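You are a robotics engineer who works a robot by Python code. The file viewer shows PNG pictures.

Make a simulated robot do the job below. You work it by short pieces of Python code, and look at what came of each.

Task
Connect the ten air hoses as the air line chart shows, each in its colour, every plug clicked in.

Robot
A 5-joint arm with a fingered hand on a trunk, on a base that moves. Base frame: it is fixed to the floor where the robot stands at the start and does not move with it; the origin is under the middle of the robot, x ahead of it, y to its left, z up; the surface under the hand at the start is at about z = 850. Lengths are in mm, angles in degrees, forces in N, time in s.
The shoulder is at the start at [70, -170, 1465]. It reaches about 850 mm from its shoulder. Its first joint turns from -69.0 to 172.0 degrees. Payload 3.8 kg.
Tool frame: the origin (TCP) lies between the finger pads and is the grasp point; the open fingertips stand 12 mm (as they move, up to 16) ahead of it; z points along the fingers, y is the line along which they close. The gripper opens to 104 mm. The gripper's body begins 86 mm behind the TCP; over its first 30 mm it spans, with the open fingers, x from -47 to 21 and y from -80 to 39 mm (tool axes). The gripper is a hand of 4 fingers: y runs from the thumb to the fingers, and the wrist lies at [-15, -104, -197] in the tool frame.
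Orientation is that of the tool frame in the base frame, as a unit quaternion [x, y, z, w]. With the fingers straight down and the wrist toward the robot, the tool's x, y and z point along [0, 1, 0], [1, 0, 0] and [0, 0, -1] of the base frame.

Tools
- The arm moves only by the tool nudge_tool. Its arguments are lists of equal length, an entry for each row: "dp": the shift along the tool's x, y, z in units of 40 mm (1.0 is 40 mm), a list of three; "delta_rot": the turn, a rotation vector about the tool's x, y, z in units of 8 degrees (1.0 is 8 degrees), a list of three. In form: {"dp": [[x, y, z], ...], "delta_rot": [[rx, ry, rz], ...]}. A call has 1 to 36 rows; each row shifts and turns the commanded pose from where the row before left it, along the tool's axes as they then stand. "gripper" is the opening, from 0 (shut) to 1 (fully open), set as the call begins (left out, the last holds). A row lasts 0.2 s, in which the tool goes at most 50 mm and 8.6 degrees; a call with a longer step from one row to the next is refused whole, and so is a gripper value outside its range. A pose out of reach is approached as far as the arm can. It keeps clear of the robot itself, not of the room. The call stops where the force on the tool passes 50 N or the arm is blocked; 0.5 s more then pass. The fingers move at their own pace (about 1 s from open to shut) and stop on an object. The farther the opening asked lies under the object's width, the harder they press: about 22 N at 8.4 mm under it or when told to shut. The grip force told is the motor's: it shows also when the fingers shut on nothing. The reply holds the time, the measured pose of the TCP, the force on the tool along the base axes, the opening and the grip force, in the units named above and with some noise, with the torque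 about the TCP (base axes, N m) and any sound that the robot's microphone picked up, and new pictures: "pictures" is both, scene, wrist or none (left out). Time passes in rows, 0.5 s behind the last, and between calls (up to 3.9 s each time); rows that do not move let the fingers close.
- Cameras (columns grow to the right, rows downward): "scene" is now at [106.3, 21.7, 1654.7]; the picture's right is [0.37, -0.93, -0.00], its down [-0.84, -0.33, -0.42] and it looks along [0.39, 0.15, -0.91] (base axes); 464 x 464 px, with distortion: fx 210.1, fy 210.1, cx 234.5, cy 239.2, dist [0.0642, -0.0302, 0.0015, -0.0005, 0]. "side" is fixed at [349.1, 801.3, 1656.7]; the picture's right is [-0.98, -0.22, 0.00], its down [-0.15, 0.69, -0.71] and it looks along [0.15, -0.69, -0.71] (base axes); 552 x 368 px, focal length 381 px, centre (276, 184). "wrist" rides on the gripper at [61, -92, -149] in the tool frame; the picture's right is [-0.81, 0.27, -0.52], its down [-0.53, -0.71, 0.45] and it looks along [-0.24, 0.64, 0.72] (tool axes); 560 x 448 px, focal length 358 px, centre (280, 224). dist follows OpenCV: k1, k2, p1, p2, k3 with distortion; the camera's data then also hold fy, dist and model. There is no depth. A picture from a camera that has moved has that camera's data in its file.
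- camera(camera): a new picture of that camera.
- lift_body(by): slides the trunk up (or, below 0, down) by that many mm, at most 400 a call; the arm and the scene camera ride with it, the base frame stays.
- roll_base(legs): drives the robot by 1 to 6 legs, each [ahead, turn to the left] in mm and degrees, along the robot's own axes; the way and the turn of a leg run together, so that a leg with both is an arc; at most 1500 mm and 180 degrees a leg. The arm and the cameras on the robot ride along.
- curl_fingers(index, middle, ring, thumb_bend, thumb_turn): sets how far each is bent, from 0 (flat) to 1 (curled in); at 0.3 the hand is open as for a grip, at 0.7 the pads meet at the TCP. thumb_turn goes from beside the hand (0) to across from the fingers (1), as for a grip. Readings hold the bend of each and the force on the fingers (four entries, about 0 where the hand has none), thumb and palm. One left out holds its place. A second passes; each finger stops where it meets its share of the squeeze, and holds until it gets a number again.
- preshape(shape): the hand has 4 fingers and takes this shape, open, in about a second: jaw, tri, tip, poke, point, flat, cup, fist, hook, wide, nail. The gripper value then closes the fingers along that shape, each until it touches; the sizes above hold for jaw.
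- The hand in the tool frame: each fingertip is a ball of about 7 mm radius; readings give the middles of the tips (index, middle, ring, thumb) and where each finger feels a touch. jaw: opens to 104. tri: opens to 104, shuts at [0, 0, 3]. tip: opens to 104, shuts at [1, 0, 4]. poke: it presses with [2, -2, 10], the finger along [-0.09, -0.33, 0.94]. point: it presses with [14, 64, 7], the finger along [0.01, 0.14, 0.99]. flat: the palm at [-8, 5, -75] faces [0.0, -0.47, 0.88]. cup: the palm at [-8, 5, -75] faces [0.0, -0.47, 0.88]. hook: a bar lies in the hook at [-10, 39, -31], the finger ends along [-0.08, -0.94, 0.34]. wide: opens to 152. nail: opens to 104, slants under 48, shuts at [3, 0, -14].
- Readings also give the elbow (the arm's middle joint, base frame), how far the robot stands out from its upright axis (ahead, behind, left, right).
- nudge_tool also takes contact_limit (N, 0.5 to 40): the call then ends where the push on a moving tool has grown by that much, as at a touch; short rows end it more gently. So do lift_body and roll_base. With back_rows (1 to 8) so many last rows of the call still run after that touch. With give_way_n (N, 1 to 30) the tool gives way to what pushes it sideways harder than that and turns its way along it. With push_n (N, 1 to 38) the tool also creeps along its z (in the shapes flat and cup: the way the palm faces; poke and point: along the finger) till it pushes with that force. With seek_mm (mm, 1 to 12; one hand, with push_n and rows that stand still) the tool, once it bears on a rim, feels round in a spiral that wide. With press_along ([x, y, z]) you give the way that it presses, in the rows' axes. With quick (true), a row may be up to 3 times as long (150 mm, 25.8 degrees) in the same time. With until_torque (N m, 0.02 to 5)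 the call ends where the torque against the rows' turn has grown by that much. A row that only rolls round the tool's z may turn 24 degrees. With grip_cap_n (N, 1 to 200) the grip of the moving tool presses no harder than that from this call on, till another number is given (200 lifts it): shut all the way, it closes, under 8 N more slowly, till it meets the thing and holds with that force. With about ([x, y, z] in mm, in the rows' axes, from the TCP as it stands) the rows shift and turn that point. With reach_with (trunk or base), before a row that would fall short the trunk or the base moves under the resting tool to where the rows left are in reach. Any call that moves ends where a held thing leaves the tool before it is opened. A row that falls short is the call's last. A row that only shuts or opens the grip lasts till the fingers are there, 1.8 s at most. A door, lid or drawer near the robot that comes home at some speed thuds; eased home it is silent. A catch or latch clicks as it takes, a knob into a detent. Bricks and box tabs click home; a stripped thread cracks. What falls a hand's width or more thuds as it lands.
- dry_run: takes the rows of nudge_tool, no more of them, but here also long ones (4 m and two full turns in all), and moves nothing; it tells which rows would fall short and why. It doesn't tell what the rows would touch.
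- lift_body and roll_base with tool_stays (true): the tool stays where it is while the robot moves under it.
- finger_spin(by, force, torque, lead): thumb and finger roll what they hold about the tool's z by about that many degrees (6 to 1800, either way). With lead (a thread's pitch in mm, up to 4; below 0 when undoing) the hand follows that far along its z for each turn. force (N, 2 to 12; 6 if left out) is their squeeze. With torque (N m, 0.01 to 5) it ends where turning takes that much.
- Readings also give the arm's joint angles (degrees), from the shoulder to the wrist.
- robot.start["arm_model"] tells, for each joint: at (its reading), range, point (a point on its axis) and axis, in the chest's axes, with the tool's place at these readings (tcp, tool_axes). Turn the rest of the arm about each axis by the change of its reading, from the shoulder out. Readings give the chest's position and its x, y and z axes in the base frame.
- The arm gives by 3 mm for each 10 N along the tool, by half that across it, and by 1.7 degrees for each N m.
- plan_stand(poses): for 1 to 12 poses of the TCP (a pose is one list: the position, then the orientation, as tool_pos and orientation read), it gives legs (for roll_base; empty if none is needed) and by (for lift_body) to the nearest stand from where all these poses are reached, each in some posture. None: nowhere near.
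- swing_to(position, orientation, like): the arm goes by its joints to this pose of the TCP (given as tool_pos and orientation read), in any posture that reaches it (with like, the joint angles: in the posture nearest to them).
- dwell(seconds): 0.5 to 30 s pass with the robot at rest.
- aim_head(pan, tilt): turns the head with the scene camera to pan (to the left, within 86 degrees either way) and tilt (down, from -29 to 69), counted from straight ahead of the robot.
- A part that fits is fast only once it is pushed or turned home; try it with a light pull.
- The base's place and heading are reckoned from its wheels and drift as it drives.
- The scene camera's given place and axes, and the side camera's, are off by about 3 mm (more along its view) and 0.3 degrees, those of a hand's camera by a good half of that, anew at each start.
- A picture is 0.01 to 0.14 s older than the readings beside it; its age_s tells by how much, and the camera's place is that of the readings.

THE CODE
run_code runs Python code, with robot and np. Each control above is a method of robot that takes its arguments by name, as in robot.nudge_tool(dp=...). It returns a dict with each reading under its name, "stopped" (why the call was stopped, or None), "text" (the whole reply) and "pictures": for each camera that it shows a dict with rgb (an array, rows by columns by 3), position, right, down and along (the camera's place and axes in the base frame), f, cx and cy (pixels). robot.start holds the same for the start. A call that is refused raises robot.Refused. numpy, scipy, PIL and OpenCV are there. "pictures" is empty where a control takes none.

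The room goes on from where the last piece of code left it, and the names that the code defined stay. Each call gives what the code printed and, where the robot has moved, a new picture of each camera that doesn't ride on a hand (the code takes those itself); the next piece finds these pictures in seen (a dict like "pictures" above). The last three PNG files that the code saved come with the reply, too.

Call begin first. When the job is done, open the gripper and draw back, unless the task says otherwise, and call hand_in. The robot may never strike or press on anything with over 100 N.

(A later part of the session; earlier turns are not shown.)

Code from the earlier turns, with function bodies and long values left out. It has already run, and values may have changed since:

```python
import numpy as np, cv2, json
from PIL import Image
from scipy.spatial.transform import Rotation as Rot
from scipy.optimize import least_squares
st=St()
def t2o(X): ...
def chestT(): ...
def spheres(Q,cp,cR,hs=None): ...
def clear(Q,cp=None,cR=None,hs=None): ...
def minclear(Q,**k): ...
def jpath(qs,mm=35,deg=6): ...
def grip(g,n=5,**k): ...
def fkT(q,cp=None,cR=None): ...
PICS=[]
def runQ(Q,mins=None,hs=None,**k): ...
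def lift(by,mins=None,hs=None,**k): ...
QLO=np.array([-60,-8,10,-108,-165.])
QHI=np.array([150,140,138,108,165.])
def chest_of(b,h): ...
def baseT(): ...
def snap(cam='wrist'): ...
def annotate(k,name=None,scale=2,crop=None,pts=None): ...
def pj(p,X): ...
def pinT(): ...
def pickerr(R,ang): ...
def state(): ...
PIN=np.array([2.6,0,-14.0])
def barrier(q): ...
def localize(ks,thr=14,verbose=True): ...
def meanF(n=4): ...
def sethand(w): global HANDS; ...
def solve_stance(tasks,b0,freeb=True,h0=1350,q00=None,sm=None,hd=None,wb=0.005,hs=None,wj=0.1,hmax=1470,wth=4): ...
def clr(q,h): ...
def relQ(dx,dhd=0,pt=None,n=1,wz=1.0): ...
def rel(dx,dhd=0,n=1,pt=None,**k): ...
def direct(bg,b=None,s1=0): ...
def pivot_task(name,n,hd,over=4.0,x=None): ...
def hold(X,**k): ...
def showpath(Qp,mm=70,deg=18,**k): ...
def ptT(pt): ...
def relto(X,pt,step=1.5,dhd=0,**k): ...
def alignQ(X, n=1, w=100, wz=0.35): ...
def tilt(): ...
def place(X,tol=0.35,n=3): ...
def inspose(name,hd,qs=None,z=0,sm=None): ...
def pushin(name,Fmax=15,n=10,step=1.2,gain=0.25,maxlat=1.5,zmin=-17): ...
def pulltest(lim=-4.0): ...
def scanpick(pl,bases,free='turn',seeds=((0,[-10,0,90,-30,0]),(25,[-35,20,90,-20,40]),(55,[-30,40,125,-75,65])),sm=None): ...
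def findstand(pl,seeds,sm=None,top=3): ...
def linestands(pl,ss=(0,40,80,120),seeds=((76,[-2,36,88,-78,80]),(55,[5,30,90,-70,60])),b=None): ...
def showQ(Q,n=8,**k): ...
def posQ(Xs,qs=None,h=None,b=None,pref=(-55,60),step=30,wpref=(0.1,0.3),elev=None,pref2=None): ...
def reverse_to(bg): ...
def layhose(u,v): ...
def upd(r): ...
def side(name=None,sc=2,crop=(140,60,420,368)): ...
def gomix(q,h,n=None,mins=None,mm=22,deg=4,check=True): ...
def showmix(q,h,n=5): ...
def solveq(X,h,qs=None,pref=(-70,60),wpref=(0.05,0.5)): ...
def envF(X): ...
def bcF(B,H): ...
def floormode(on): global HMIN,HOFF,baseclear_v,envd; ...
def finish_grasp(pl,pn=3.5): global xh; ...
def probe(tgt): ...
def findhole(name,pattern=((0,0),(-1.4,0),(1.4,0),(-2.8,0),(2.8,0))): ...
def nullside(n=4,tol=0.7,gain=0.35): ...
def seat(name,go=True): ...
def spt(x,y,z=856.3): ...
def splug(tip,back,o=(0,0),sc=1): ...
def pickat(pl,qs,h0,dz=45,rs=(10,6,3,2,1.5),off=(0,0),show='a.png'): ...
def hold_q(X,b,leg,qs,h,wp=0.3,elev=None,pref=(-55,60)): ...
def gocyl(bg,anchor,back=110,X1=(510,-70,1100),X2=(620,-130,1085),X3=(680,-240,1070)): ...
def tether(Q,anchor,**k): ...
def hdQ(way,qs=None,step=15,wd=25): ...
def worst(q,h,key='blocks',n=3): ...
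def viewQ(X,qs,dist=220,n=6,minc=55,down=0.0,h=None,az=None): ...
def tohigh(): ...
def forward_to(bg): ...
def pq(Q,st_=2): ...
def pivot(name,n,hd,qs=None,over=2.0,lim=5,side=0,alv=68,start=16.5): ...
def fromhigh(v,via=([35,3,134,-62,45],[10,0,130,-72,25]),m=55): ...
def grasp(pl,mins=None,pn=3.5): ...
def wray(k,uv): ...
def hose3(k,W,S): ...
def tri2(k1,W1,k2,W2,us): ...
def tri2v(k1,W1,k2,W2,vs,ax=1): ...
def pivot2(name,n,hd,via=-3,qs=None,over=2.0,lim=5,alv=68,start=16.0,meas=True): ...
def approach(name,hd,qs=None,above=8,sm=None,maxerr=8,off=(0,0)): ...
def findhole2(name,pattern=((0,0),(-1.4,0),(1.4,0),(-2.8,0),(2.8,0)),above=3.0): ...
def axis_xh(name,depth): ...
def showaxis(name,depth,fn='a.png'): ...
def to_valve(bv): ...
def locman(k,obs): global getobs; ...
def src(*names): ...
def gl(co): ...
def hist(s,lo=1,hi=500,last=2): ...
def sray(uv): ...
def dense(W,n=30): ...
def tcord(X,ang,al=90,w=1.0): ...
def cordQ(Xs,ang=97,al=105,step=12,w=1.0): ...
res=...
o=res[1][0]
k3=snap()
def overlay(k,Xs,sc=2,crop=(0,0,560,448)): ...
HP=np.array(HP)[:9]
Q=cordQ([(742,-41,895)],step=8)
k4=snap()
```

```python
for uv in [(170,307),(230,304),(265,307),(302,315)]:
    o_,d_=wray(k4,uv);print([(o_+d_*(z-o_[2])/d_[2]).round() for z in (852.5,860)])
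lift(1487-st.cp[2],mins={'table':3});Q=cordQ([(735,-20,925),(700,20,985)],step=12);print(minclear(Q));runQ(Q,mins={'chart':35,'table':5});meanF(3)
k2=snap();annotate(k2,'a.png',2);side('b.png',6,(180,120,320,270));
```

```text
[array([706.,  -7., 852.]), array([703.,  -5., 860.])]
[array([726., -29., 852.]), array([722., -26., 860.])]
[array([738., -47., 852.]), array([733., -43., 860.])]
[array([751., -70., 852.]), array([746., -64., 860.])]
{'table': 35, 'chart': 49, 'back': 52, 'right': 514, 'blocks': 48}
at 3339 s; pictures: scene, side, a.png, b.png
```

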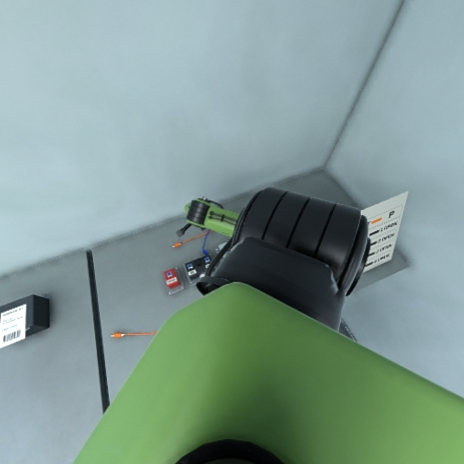

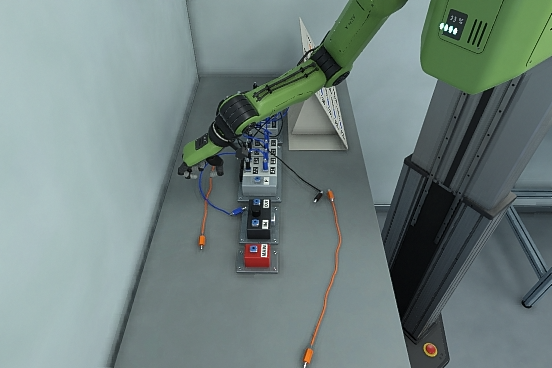

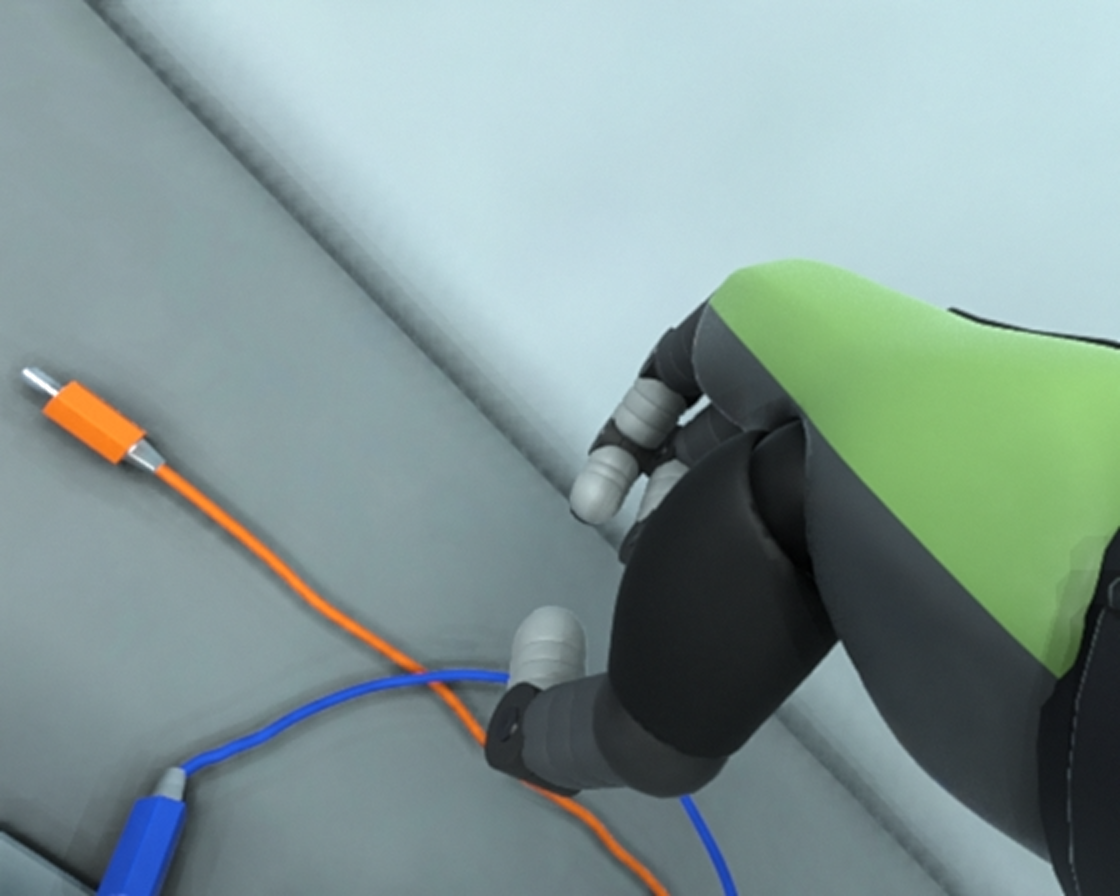

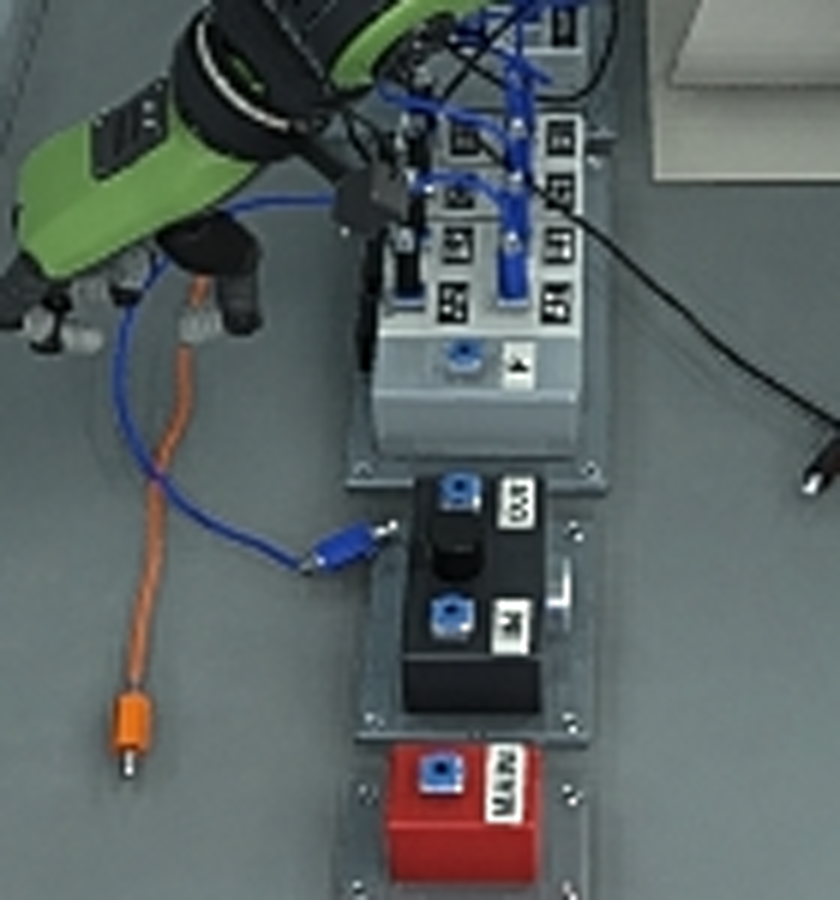

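```python
Q=posQ([(670,-20,1050),(640,-50,1050)],pref=(-65,25));print(minclear(Q));runQ(jpath(list(Q),25,5),mins={'chart':35});meanF(3);k1=snap();localize([k1]);annotate(k1,'a.png',2);side('b.png',6,(180,120,320,270));
```

```text
{'table': 126, 'chart': 47, 'back': 97, 'right': 403, 'blocks': 94}
localize: too few 0
at 3343 s; pictures: scene, side, a.png, b.png
```

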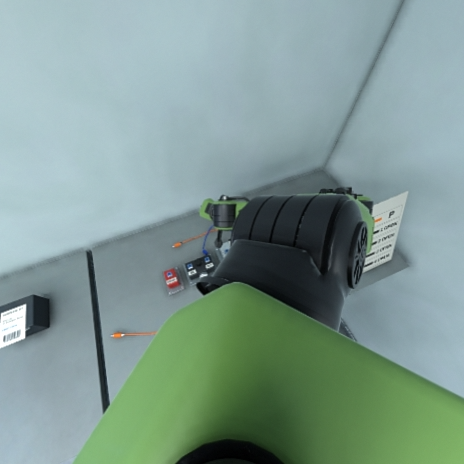

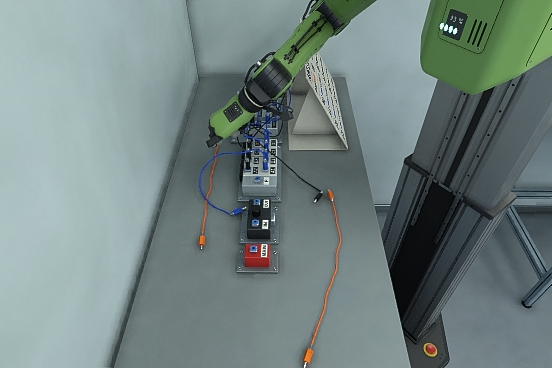

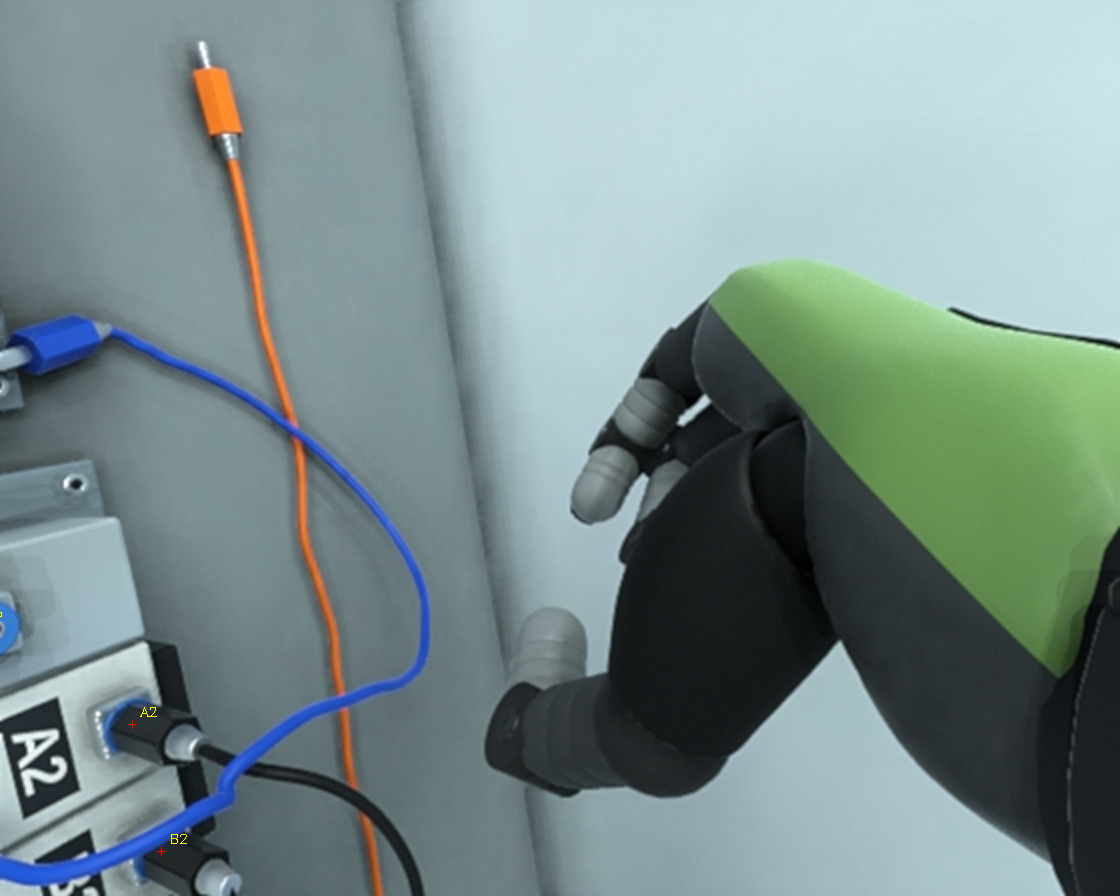

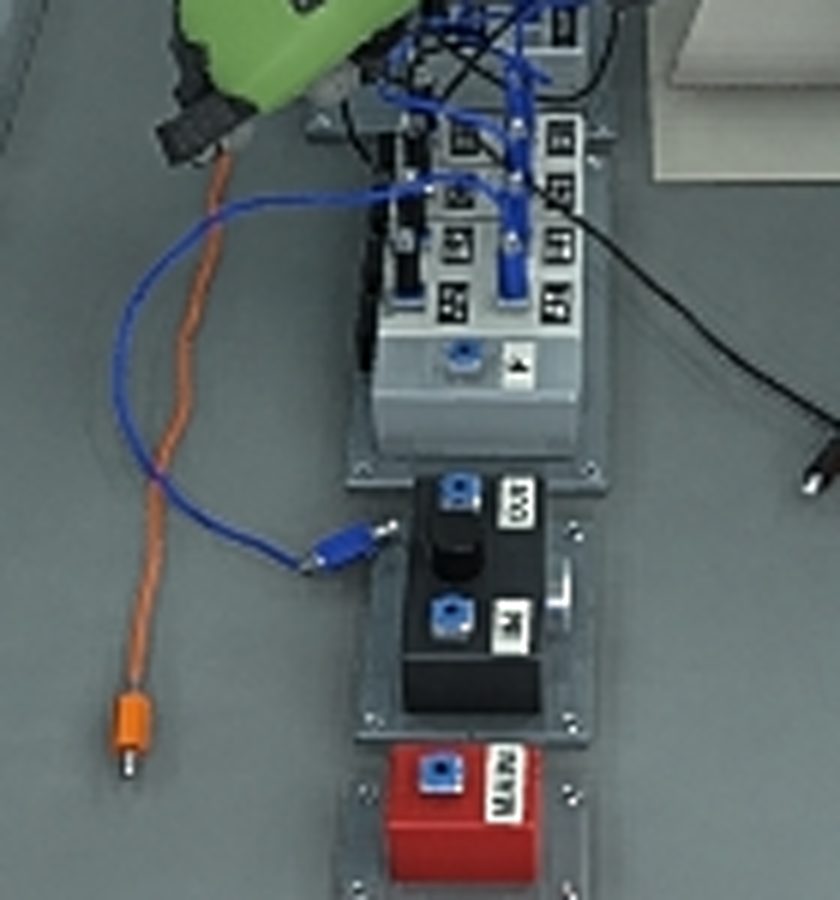

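```python
def trihose(k,W,WS,zr=(850,1000)):
    RS=[sray(uv) for uv in dense(WS)];out=[];zs=np.arange(*zr,1.);B_=np.array([a+b*(zs-856.3)[:,None] for a,b in RS])
    for uv in W:
        o_,d_=wray(k,uv);A_=o_+d_*((zs-o_[2])/d_[2])[:,None];D_=np.linalg.norm(B_-A_,axis=-1);i,j=np.unravel_index(D_.argmin(),D_.shape);out.append(np.r_[A_[j],D_[i,j]])
    return np.array(out)
W1=np.array([(112,330),(165,358),(230,386),(295,431),(345,476),(385,522),(410,560),(423,595),(426,635),(420,665),(405,682),(370,691),(320,708),(280,732),(240,765)])/2
WS=np.array([(304,568),(260,545),(210,520),(160,478),(135,445),(120,405),(118,365),(125,322),(142,288),(170,252),(205,222),(245,205),(300,199),(370,194),(420,182)])/6+[180,120]
HP=trihose(k1,W1,WS);print(HP.round())
```

```text
[[ 642.   35.  853.    0.]
 [ 660.   23.  852.    0.]
 [ 685.    9.  853.    1.]
 [ 711.  -15.  855.    1.]
 [ 731.  -41.  860.    0.]
 [ 738.  -66.  874.    0.]
 [ 737.  -84.  888.    0.]
 [ 728.  -98.  902.    0.]
 [ 717. -112.  912.    0.]
 [ 710. -123.  912.    0.]
 [ 726. -142.  882.    0.]
 [ 640.  -94.  965.    0.]
 [ 616.  -86.  974.    0.]
 [ 599.  -82.  981.    0.]
 [ 586.  -84.  983.    2.]]
at 3343 s; pictures: none, as the robot has not moved
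```

```python
HQ=dense(np.array([(711,-15,855),(731,-41,860),(738,-66,874),(737,-84,888),(728,-98,902),(710,-105,921),(680,-103,945),(640,-94,965),(616,-86,974)]),8)
def cordpose(X,h0=1460,q0=(-4,30,74,-45,34),ang=92,al=112):
    X=np.array(X,float);t=tcord(X,ang,al,0.4)
    def f(x):
        cp,cR=chest_of(baseT(),x[5]);p,R=fkT(x[:5],cp,cR);S,rad=spheres(x[:5],cp,cR);d=(np.linalg.norm(S[0][:,None]-HQ[None],axis=-1)-rad[:,None]).min(1)-2
        c=clear(x[:5],cp,cR);return np.r_[t(p,R),0.7*np.maximum(0,3-d),0.1*barrier(x[:5]),max(0,38-c['chart'][0]),max(0,20-c['back'][0]),max(0,2-c['table'][0])]
    s=least_squares(f,np.r_[q0,h0],bounds=(np.r_[QLO,1200],np.r_[QHI,1480]),x_scale=[1,1,1,1,1,8]);x=s.x;cp,cR=chest_of(baseT(),x[5]);p,R=fkT(x[:5],cp,cR);S,rad=spheres(x[:5],cp,cR);d=(np.linalg.norm(S[0][:,None]-HQ[None],axis=-1)-rad[:,None]).min(1)-2
    print(X,x.round(),(p+R@PIN).round(1),{k:float(v) for k,v in pickerr(R,ang).items()},'hose',d.argmin(),d.min().round(1),minclear(x[:5],cp=cp,cR=cR));return x
for X in [(735,-54,866),(738,-66,873),(738,-75,880),(737,-84,887)]: xx=cordpose(X)
```

```text
[735. -54. 866.] [  -4.   30.   75.  -48.   29. 1459.] [735.2 -53.5 866.6] {'al': 106.5, 'tilt': 4.3, 'yaw': 9.6} hose 9 1.3 {'table': 7, 'chart': 38, 'back': 61, 'right': 526, 'blocks': 35}
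[738. -66. 873.] [  -4.   31.   74.  -48.   28. 1466.] [738.5 -65.5 873.6] {'al': 107.9, 'tilt': 4.6, 'yaw': 9.5} hose 9 1.3 {'table': 13, 'chart': 38, 'back': 58, 'right': 522, 'blocks': 39}
[738. -75. 880.] [  -5.   32.   74.  -48.   31. 1472.] [738.5 -74.7 880.5] {'al': 107.4, 'tilt': 4.0, 'yaw': 7.7} hose 9 1.5 {'table': 21, 'chart': 38, 'back': 57, 'right': 516, 'blocks': 41}
[737. -84. 887.] [  -7.   33.   75.  -47.   36. 1477.] [737.3 -83.9 887.2] {'al': 105.7, 'tilt': 2.6, 'yaw': 4.5} hose 9 2.3 {'table': 28, 'chart': 38, 'back': 58, 'right': 507, 'blocks': 41}
at 3343 s; pictures: none, as the robot has not moved
```

```python
xx=cordpose((738,-68,875));qf=xx[:5];hf=xx[5]
cp_,cR_=chest_of(baseT(),1487);pf,Rf=fkT(qf,cp_,cR_)
def upq(q,dz):
    p0,R0=fkT(q,cp_,cR_)
    def f(x): p,R=fkT(x,cp_,cR_);return np.r_[p+R@PIN-(p0+R0@PIN+[0,0,dz]),10*Rot.from_matrix(R0.T@R).as_rotvec(),0.05*(x-q),max(0,42-clear(x,cp_,cR_)['chart'][0])]
    return least_squares(f,q).x
qa_=upq(qf,70);P_=jpath([st.q,qa_,upq(qf,35),qf],15,4);print(minclear(P_));runQ(P_,mins={'chart':35,'table':5});meanF(3);ims=[overlay(snap(),list(HP[:8,:3])+[pinT()],3,(170,180,370,380))]
lift(hf-st.cp[2],mins={'chart':30,'table':3},contact_limit=3);meanF(3);state();k4=snap()
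ims.append(overlay(k4,list(HP[:8,:3])+[pinT()],3,(170,180,370,380)));Image.fromarray(np.hstack(ims)).save('a.png');print(clr(st.q,st.cp[2]))
```

```text
[738. -68. 875.] [  -5.   31.   74.  -48.   29. 1467.] [738.4 -67.5 875.5] {'al': 107.7, 'tilt': 4.4, 'yaw': 8.9} hose 9 1.4 {'table': 15, 'chart': 38, 'back': 58, 'right': 521, 'blocks': 39}
{'table': 32, 'chart': 43, 'back': 63, 'right': 404, 'blocks': 41}
  pin [732.82 -64.78 875.76] F [-0.1, -0.7, 0.2] [0.03, 0.06, 0.1] w 27.8 ff 0.1 [0.0, 0.0, 0.1, 0.0, 0.0, 0.0] tips [[2.0, 21.4, -14.1], [3.1, -21.9, -15.7]] touch None h 1468.6
{'table': 16, 'chart': 40, 'back': 63, 'right': 522, 'blocks': 34}
at 3350 s; pictures: scene, side, a.png
```

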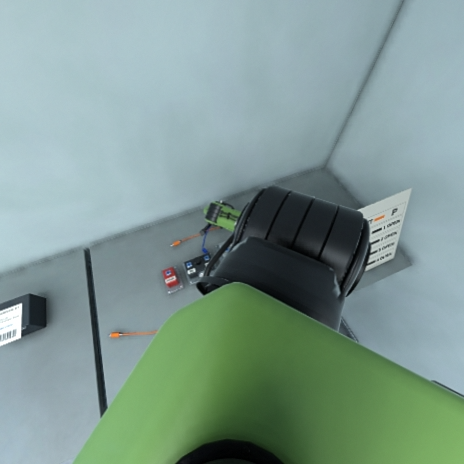

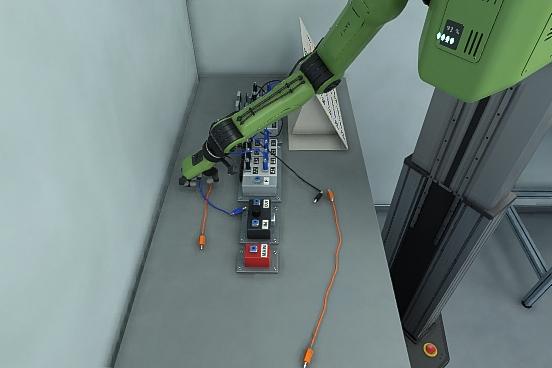

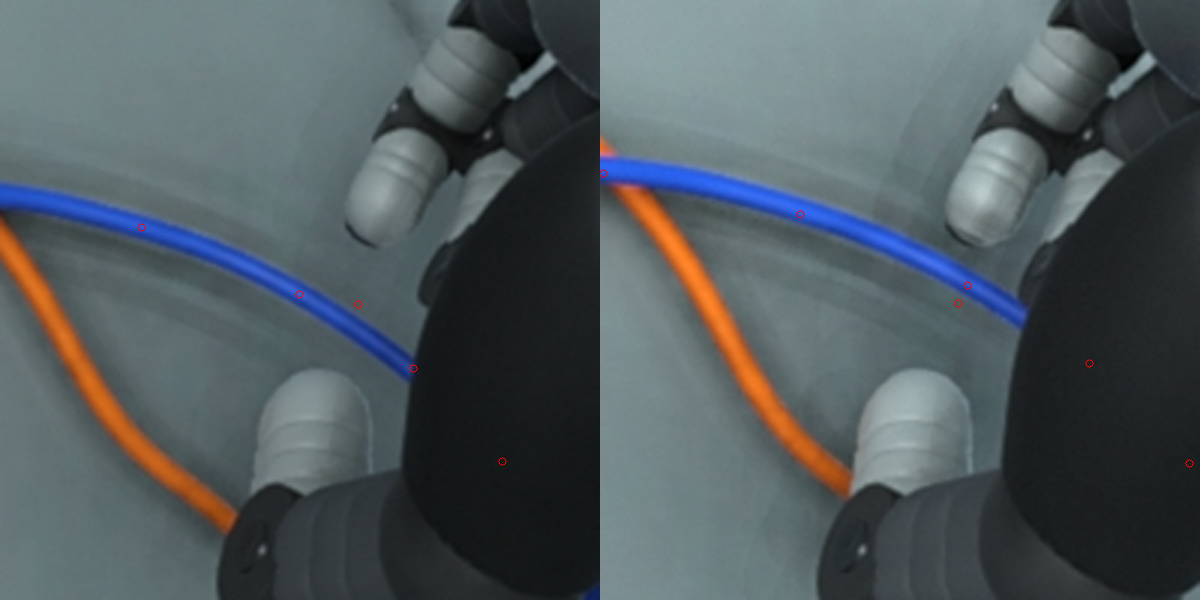

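```python
Q=cordQ([(738.3,-65,873)],ang=100,al=108,step=3);runQ(Q,mins={'chart':30,'table':3});meanF(3);print(pinT())
grip(0,10,grip_cap_n=6);sethand(10);state();k4=snap()
Image.fromarray(overlay(k4,list(HP[:8,:3])+[pinT()],4,(170,180,370,380))).save('a.png')
```

```text
[738.5  -64.75 872.95]
  pin [738.53 -64.69 872.97] F [0.4, 0.0, 0.5] [-0.15, -0.19, -0.09] w 0.0 ff 5.8 [0.0, 0.0, 0.0, 0.1, 0.0, 0.1] tips [[4.0, 4.0, -13.7], [2.9, -10.1, -14.4]] touch None h 1468.6
at 3355 s; pictures: scene, side, a.png
```

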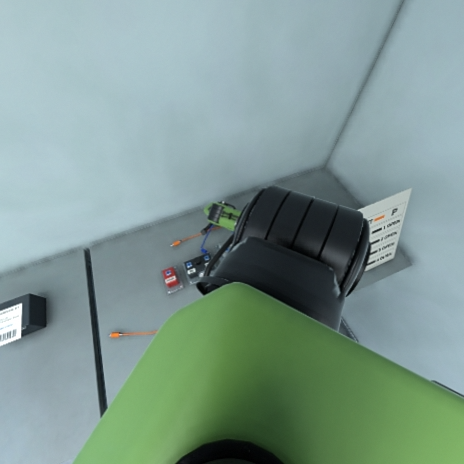

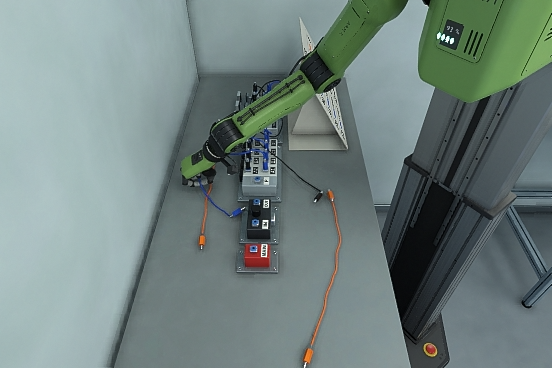

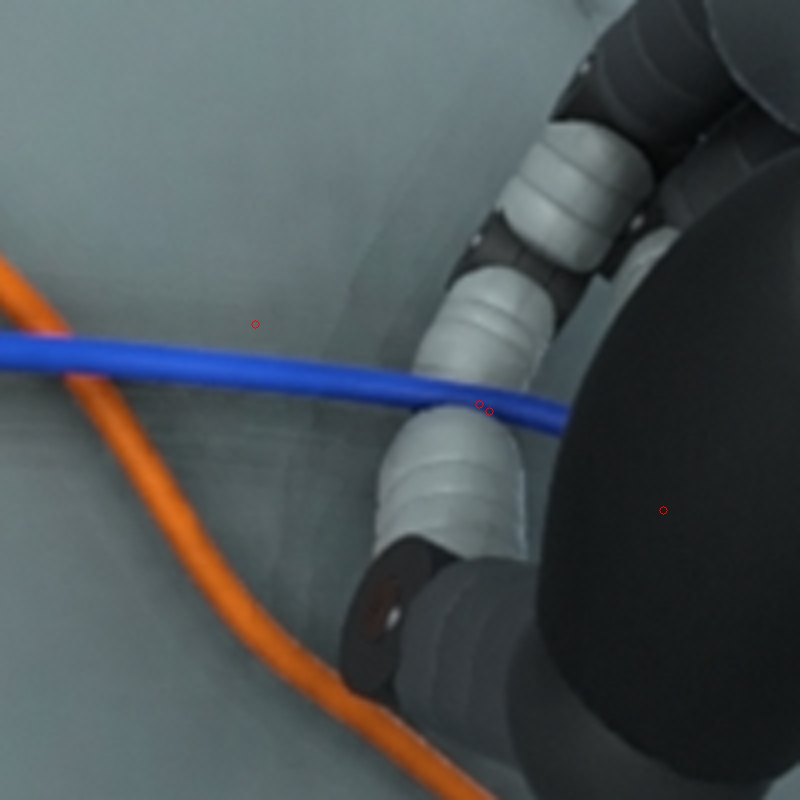

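```python
grip(0.12,5);meanF(2);ims=[overlay(snap(),[pinT()],3,(200,200,350,350))]
lift(4.0,mins={'table':3});grip(0,9,grip_cap_n=6);state();k4=snap();ims.append(overlay(k4,[pinT()],3,(200,200,350,350)))
Image.fromarray(np.hstack(ims)).save('a.png')
```

```text
pin [738.03 -64.67 876.12] F [-0.8, 0.3, 0.2] [-0.03, -0.12, 0.02] w 0.0 ff 5.9 [0.2, 0.0, 0.0, 0.0, 0.1, 0.1] tips [[3.5, 4.9, -12.7], [3.1, -9.5, -13.5]] touch None h 1472.3
at 3361 s; pictures: scene, side, a.png
```

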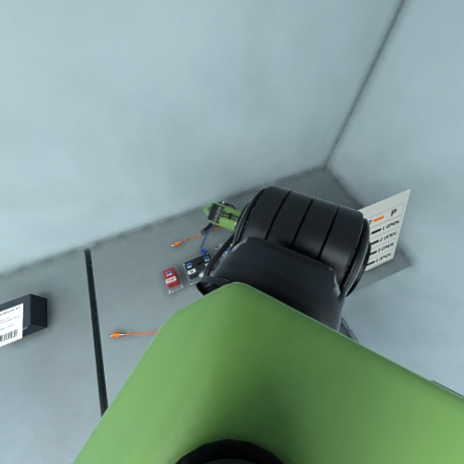

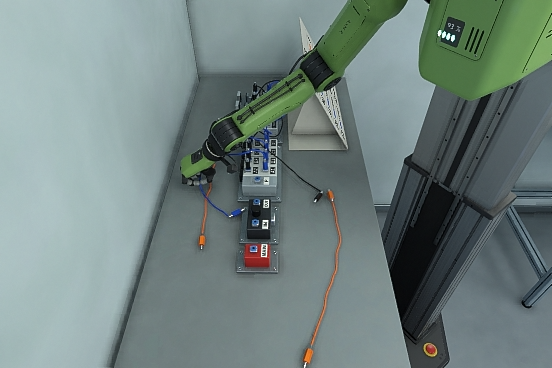

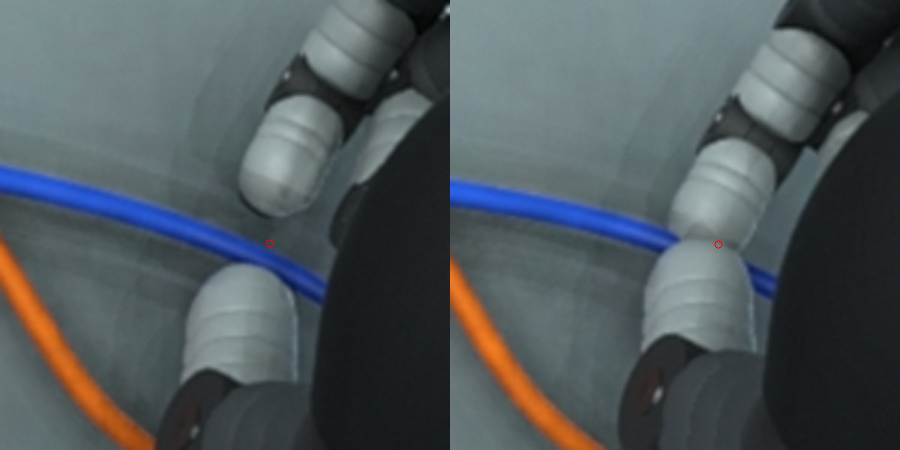

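```python
grip(0.25,5);lift(1487-st.cp[2],mins={'table':3});rel([0,0,22],n=3);state()
r=upd(robot.preshape(shape='tip'));grip(0.2,6);state()
k4=snap();TP=np.array([1,0,1.]);Image.fromarray(overlay(k4,list(HP[:8,:3])+[ptT(TP)],3,(170,180,370,380))).save('a.png');print(ptT(TP))
```

```text
pin [737.81 -64.48 913.19] F [0.7, 0.2, -0.8] None w 26.0 ff 0.2 [0.0, 0.1, 0.0, 0.0, 0.0, 0.1] tips [[2.5, 19.7, -14.7], [1.7, -20.9, -15.1]] touch None h 1485.3
  pin [737.68 -65.07 912.7 ] F [0.2, 0.6, 0.1] [0.03, -0.06, 0.05] w 19.5 ff 0.1 [0.0, 0.1, 0.0, 0.1, 0.0, 0.1] tips [[0.8, 17.7, 3.1], [0.6, -18.0, 3.0]] touch None h 1485.3
[738.34 -70.69 898.72]
at 3369 s; pictures: scene, side, a.png
```

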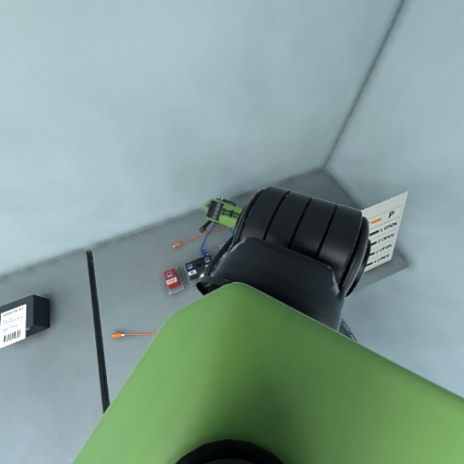

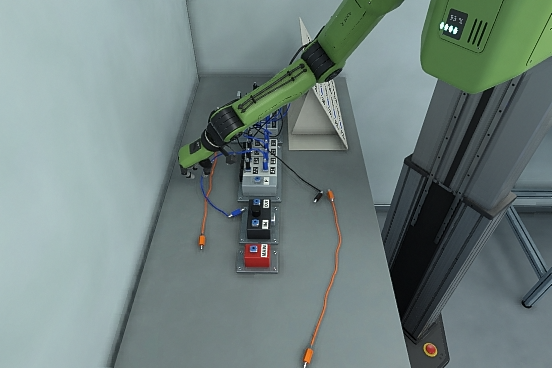

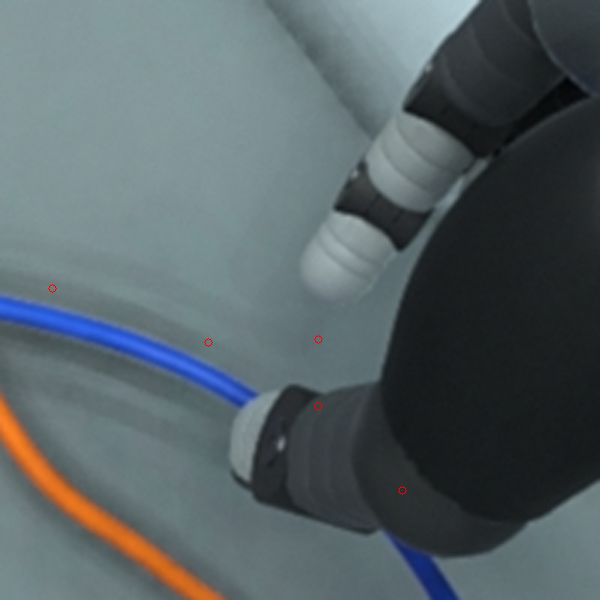

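```python
side('b.png',10,(185,150,265,230));annotate(k4,'a.png',2)
```

```text
at 3369 s; pictures: b.png, a.png
```

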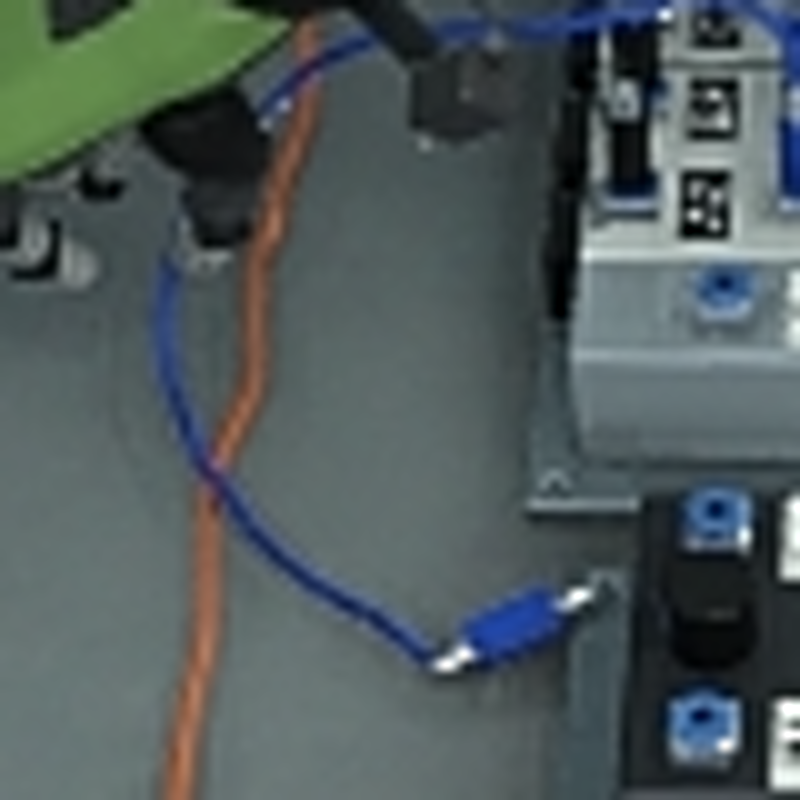

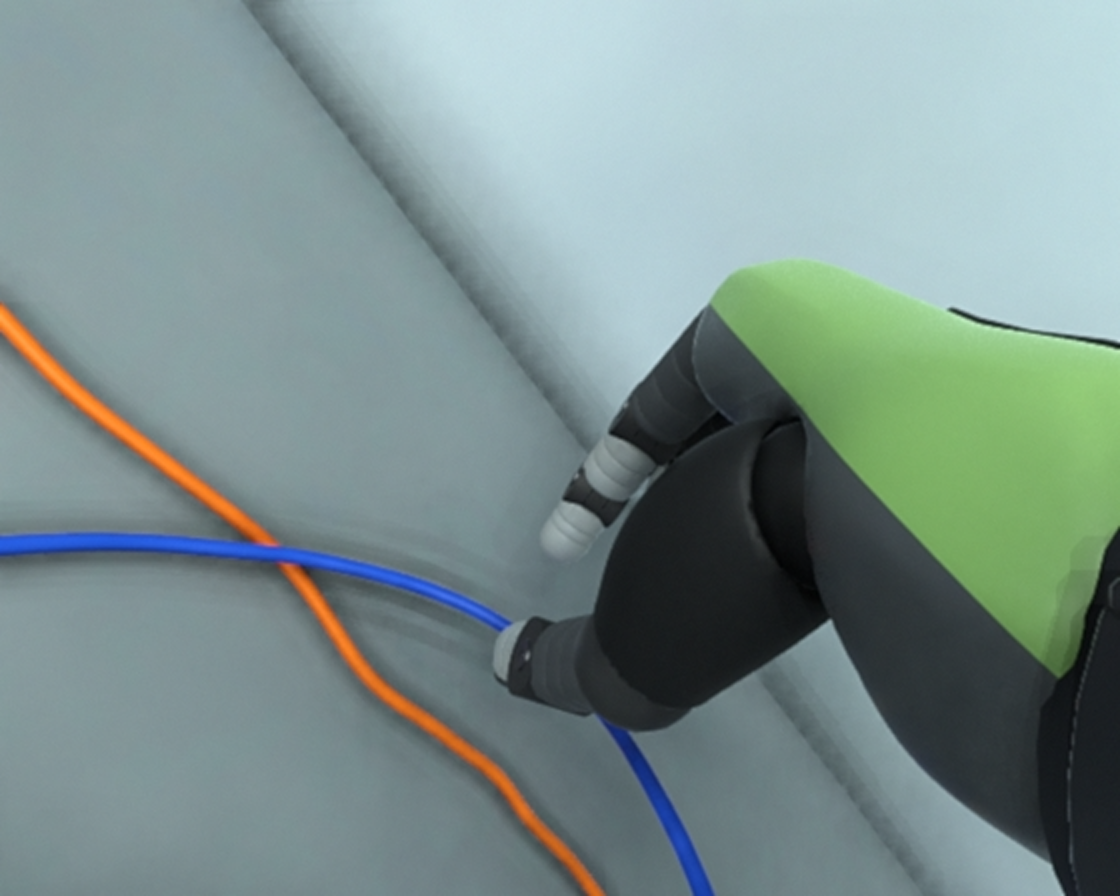

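```python
W1=np.array([(100,541),(200,546),(280,553),(350,567),(410,584),(460,602),(505,627),(612,725),(650,785),(690,865)])/2
WS=np.array([(430,663),(370,620),(300,575),(250,525),(212,472),(182,420),(167,365),(165,315),(172,262),(190,215),(225,160),(270,105),(320,65),(375,42),(480,30)])/10+[185,150]
HP=trihose(k4,W1,WS,(850,945));print(HP.round(1))
```

```text
[[ 689.5    6.1  851.     0.3]
 [ 703.1   -9.   852.     0.4]
 [ 714.3  -23.2  855.     0.3]
 [ 724.2  -38.9  857.     0.4]
 [ 730.8  -53.5  862.     0.4]
 [ 733.4  -65.3  870.     0.2]
 [ 733.5  -76.9  878.     0.1]
 [ 718.   -99.2  907.     0.3]
 [ 707.2 -106.2  918.     0.2]
 [ 693.5 -111.3  930.     0.2]]
at 3369 s; pictures: none, as the robot has not moved
```

```python
TP=np.array([1,0,0.5]);Xh=np.array([733.5,-72,874.5])
relto(np.r_[Xh[:2],ptT(TP)[2]],TP,3);lift(Xh[2]-ptT(TP)[2],mins={'chart':30,'table':3},contact_limit=3);meanF(3);print(ptT(TP),clr(st.q,st.cp[2]))
ims=[overlay(snap(),list(HP[:7,:3])+[ptT(TP)],3,(200,200,350,350))]
grip(0,9,grip_cap_n=6);state();ims.append(overlay(snap(),[ptT(TP)],3,(200,200,350,350)));Image.fromarray(np.hstack(ims)).save('a.png')
```

```text
Traceback (most recent call last):
  File "code451", line 2, in <module>
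    relto(np.r_[Xh[:2],ptT(TP)[2]],TP,3);lift(Xh[2]-ptT(TP)[2],mins={'chart':30,'table':3},contact_limit=3);meanF(3);print(ptT(TP),clr(st.q,st.cp[2]))
                                         ~~~~^^^^^^^^^^^^^^^^^^^^^^^^^^^^^^^^^^^^^^^^^^^^^^^^^^^^^^^^^^^^^^
  File "code15", line 52, in lift
    if v[0]<min(mn[kk],c0[kk][0]-0.7): raise Exception(f'lift guard {kk} {v[0]:.1f}')
                                       ^^^^^^^^^^^^^^^^^^^^^^^^^^^^^^^^^^^^^^^^^^^^^^
Exception: lift guard chart 29.6
at 3369 s; pictures: scene, side
```

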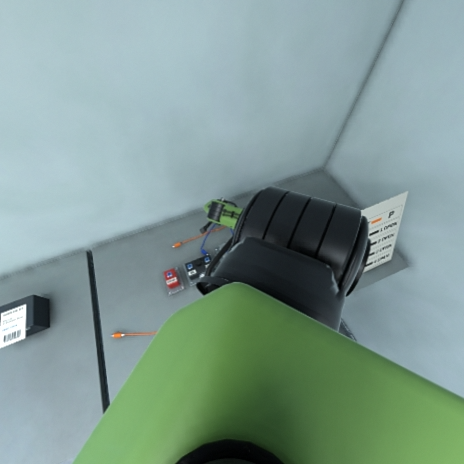

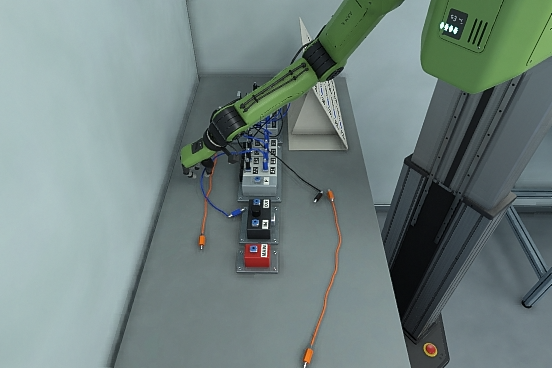

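```python
print(clr(st.q,st.cp[2]));Q,e=relQ(Xh-ptT(TP),0,TP,8);print(minclear(Q))
if minclear(Q)['chart']>=32:
    runQ(Q,mins={'chart':30,'table':3},contact_limit=3);meanF(3);relto(Xh,TP,3);meanF(3);print(ptT(TP),clr(st.q,st.cp[2]))
    ims=[overlay(snap(),list(HP[:7,:3])+[ptT(TP)],3,(200,200,350,350))]
    grip(0,9,grip_cap_n=6);state();ims.append(overlay(snap(),[ptT(TP)],3,(200,200,350,350)));Image.fromarray(np.hstack(ims)).save('a.png')
```

```text
{'table': 55, 'chart': 45, 'back': 68, 'right': 502, 'blocks': 56}
{'table': 29, 'chart': 45, 'back': 68, 'right': 502, 'blocks': 42}
[733.46 -71.99 875.08] {'table': 30, 'chart': 48, 'back': 68, 'right': 516, 'blocks': 42}
  pin [732.97 -66.62 888.65] F [0.6, 0.1, -0.3] [-0.05, -0.01, 0.11] w 0.1 ff 5.3 [0.0, 0.0, 0.0, 0.1, 0.0, 0.1] tips [[1.8, 7.1, 5.7], [0.2, -5.6, 3.5]] touch None h 1485.3
at 3377 s; pictures: scene, side, a.png
```

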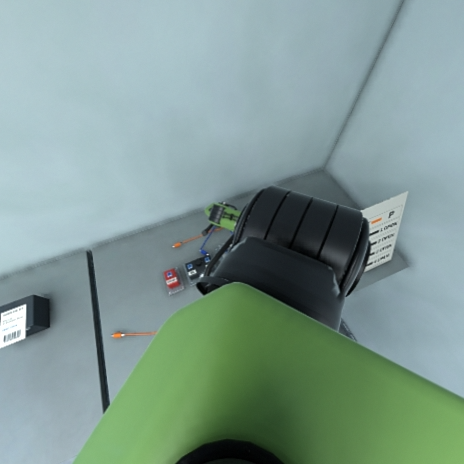

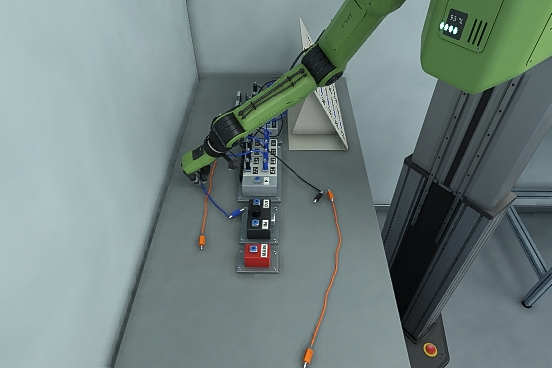

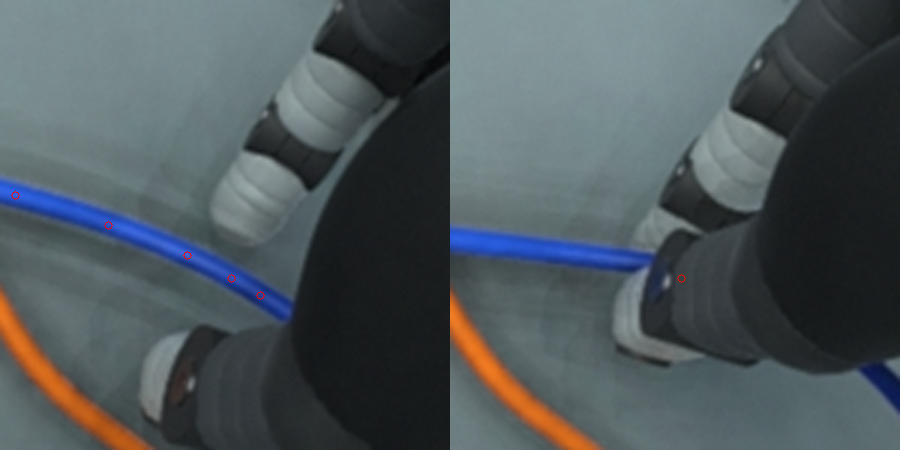

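```python
grip(0,3,grip_cap_n=12);state()
rel([0,0,25],n=6,pt=TP,contact_limit=3);meanF(3);ims=[side(None,7,(185,150,265,240))];k=snap();w1=overlay(k,[ptT(TP)],2,(100,130,400,445))
rel([10,-25,0],n=6,pt=TP,contact_limit=3);meanF(3);ims.append(side(None,7,(185,150,265,240)));k=snap();w2=overlay(k,[ptT(TP)],2,(100,130,400,445));state();print(clr(st.q,st.cp[2]))
Image.fromarray(np.hstack(ims)).save('a.png');Image.fromarray(np.hstack([w1,w2])).save('b.png')
```

```text
pin [732.96 -66.66 888.65] F [0.4, -0.6, -0.2] [0.06, 0.01, -0.33] w 0.1 ff 11.7 [0.1, 0.0, 0.1, 0.0, 0.0, 0.0] tips [[1.1, 7.0, 5.0], [0.2, -5.6, 3.5]] touch None h 1485.3
  pin [741.7  -92.06 913.34] F [0.3, 0.6, 0.3] [0.16, 0.44, -0.4] w 0.1 ff 12.1 [0.1, 0.0, 0.0, 0.0, 0.0, 0.1] tips [[1.1, 7.0, 5.0], [0.2, -5.6, 3.5]] touch None h 1485.3
{'table': 55, 'chart': 39, 'back': 60, 'right': 491, 'blocks': 61}
at 3383 s; pictures: scene, side, a.png, b.png
```

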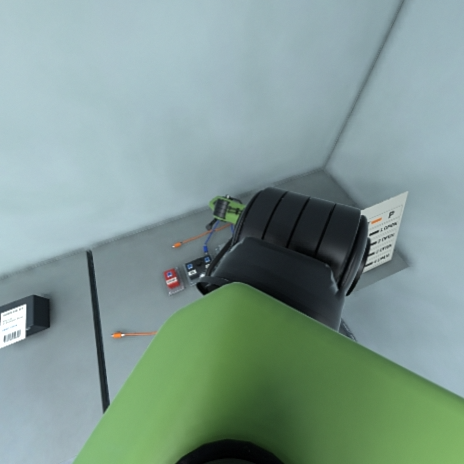

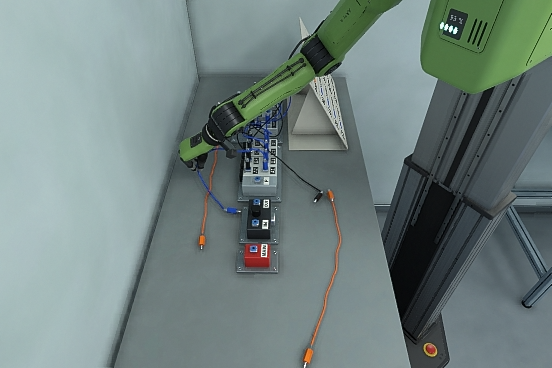

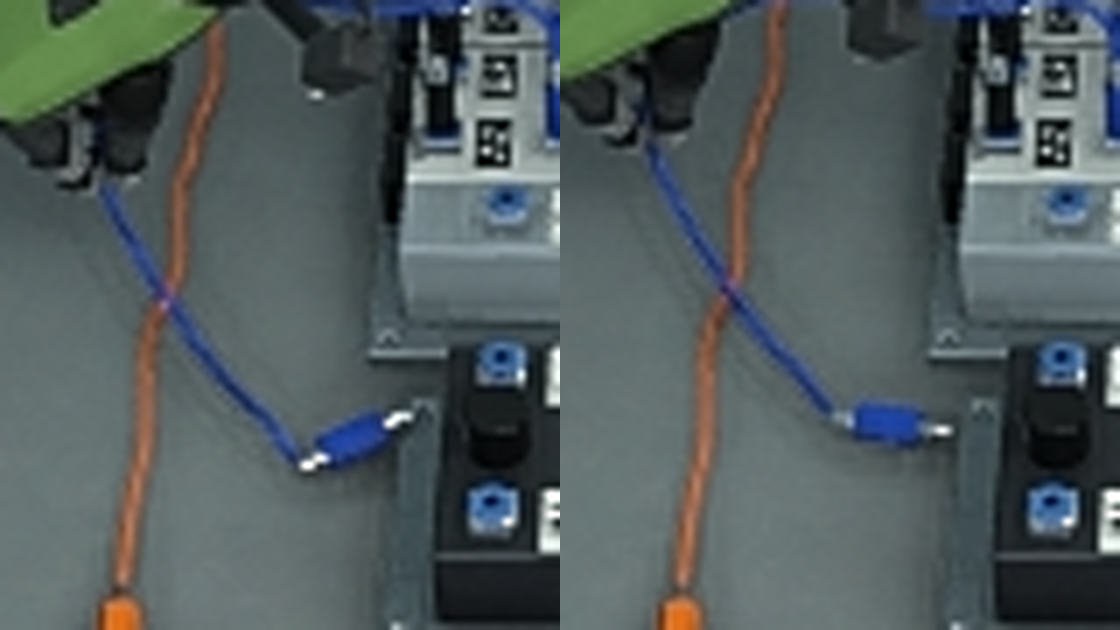

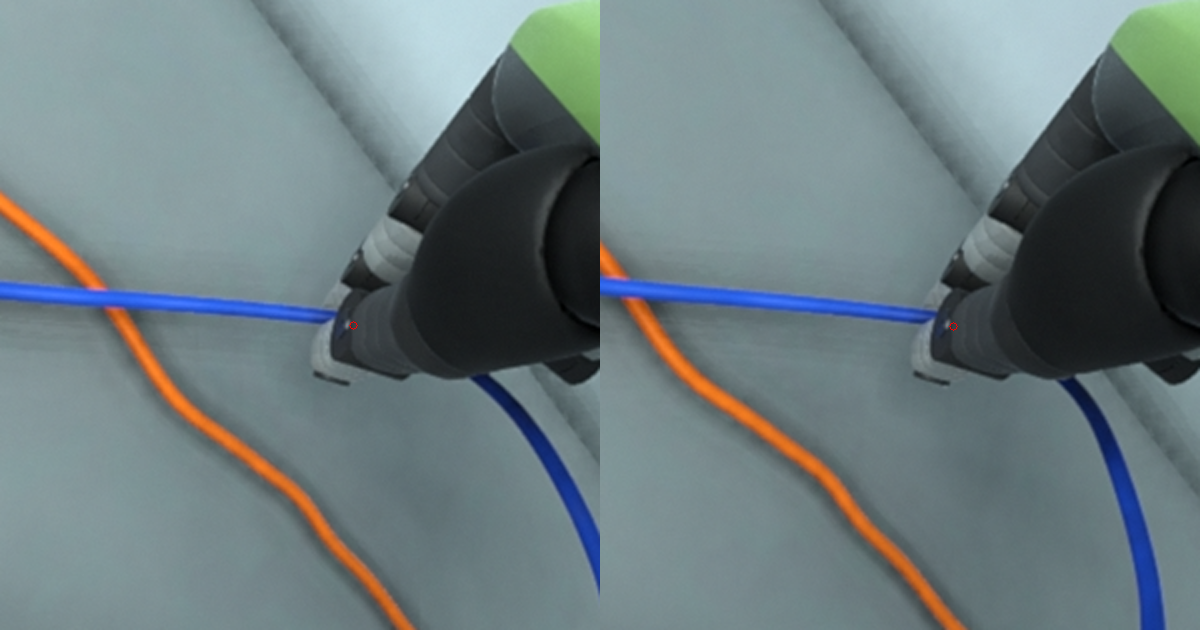

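```python
Q=cordQ([(748,-70,970),(752,-35,1040),(752,-5,1085)],ang=92,al=105,step=10,w=0.4);print(minclear(Q),Q[-1].round())
n_=len(Q)//2;runQ(Q[:n_+1],mins={'chart':32},contact_limit=3);meanF(3);ims=[side(None,5,(160,110,265,260))]
runQ(Q[n_:],mins={'chart':32},contact_limit=3);meanF(6);ims.append(side(None,5,(160,110,265,260)));state();k=snap();annotate(k,'b.png',1.5)
Image.fromarray(np.hstack(ims)).save('a.png')
```

```text
{'table': 55, 'chart': 39, 'back': 48, 'right': 488, 'blocks': 61} [  2.  37. 106. -88.  37.]
  pin [ 752.8    -5.23 1084.7 ] F [-1.2, -0.6, -0.4] [-1.64, -0.72, -1.19] w 0.1 ff 12.3 [0.0, 0.0, 0.0, 0.0, 0.0, 0.0] tips [[1.1, 7.0, 5.0], [0.2, -5.6, 3.5]] touch None h 1485.3
at 3394 s; pictures: scene, side, b.png, a.png
```

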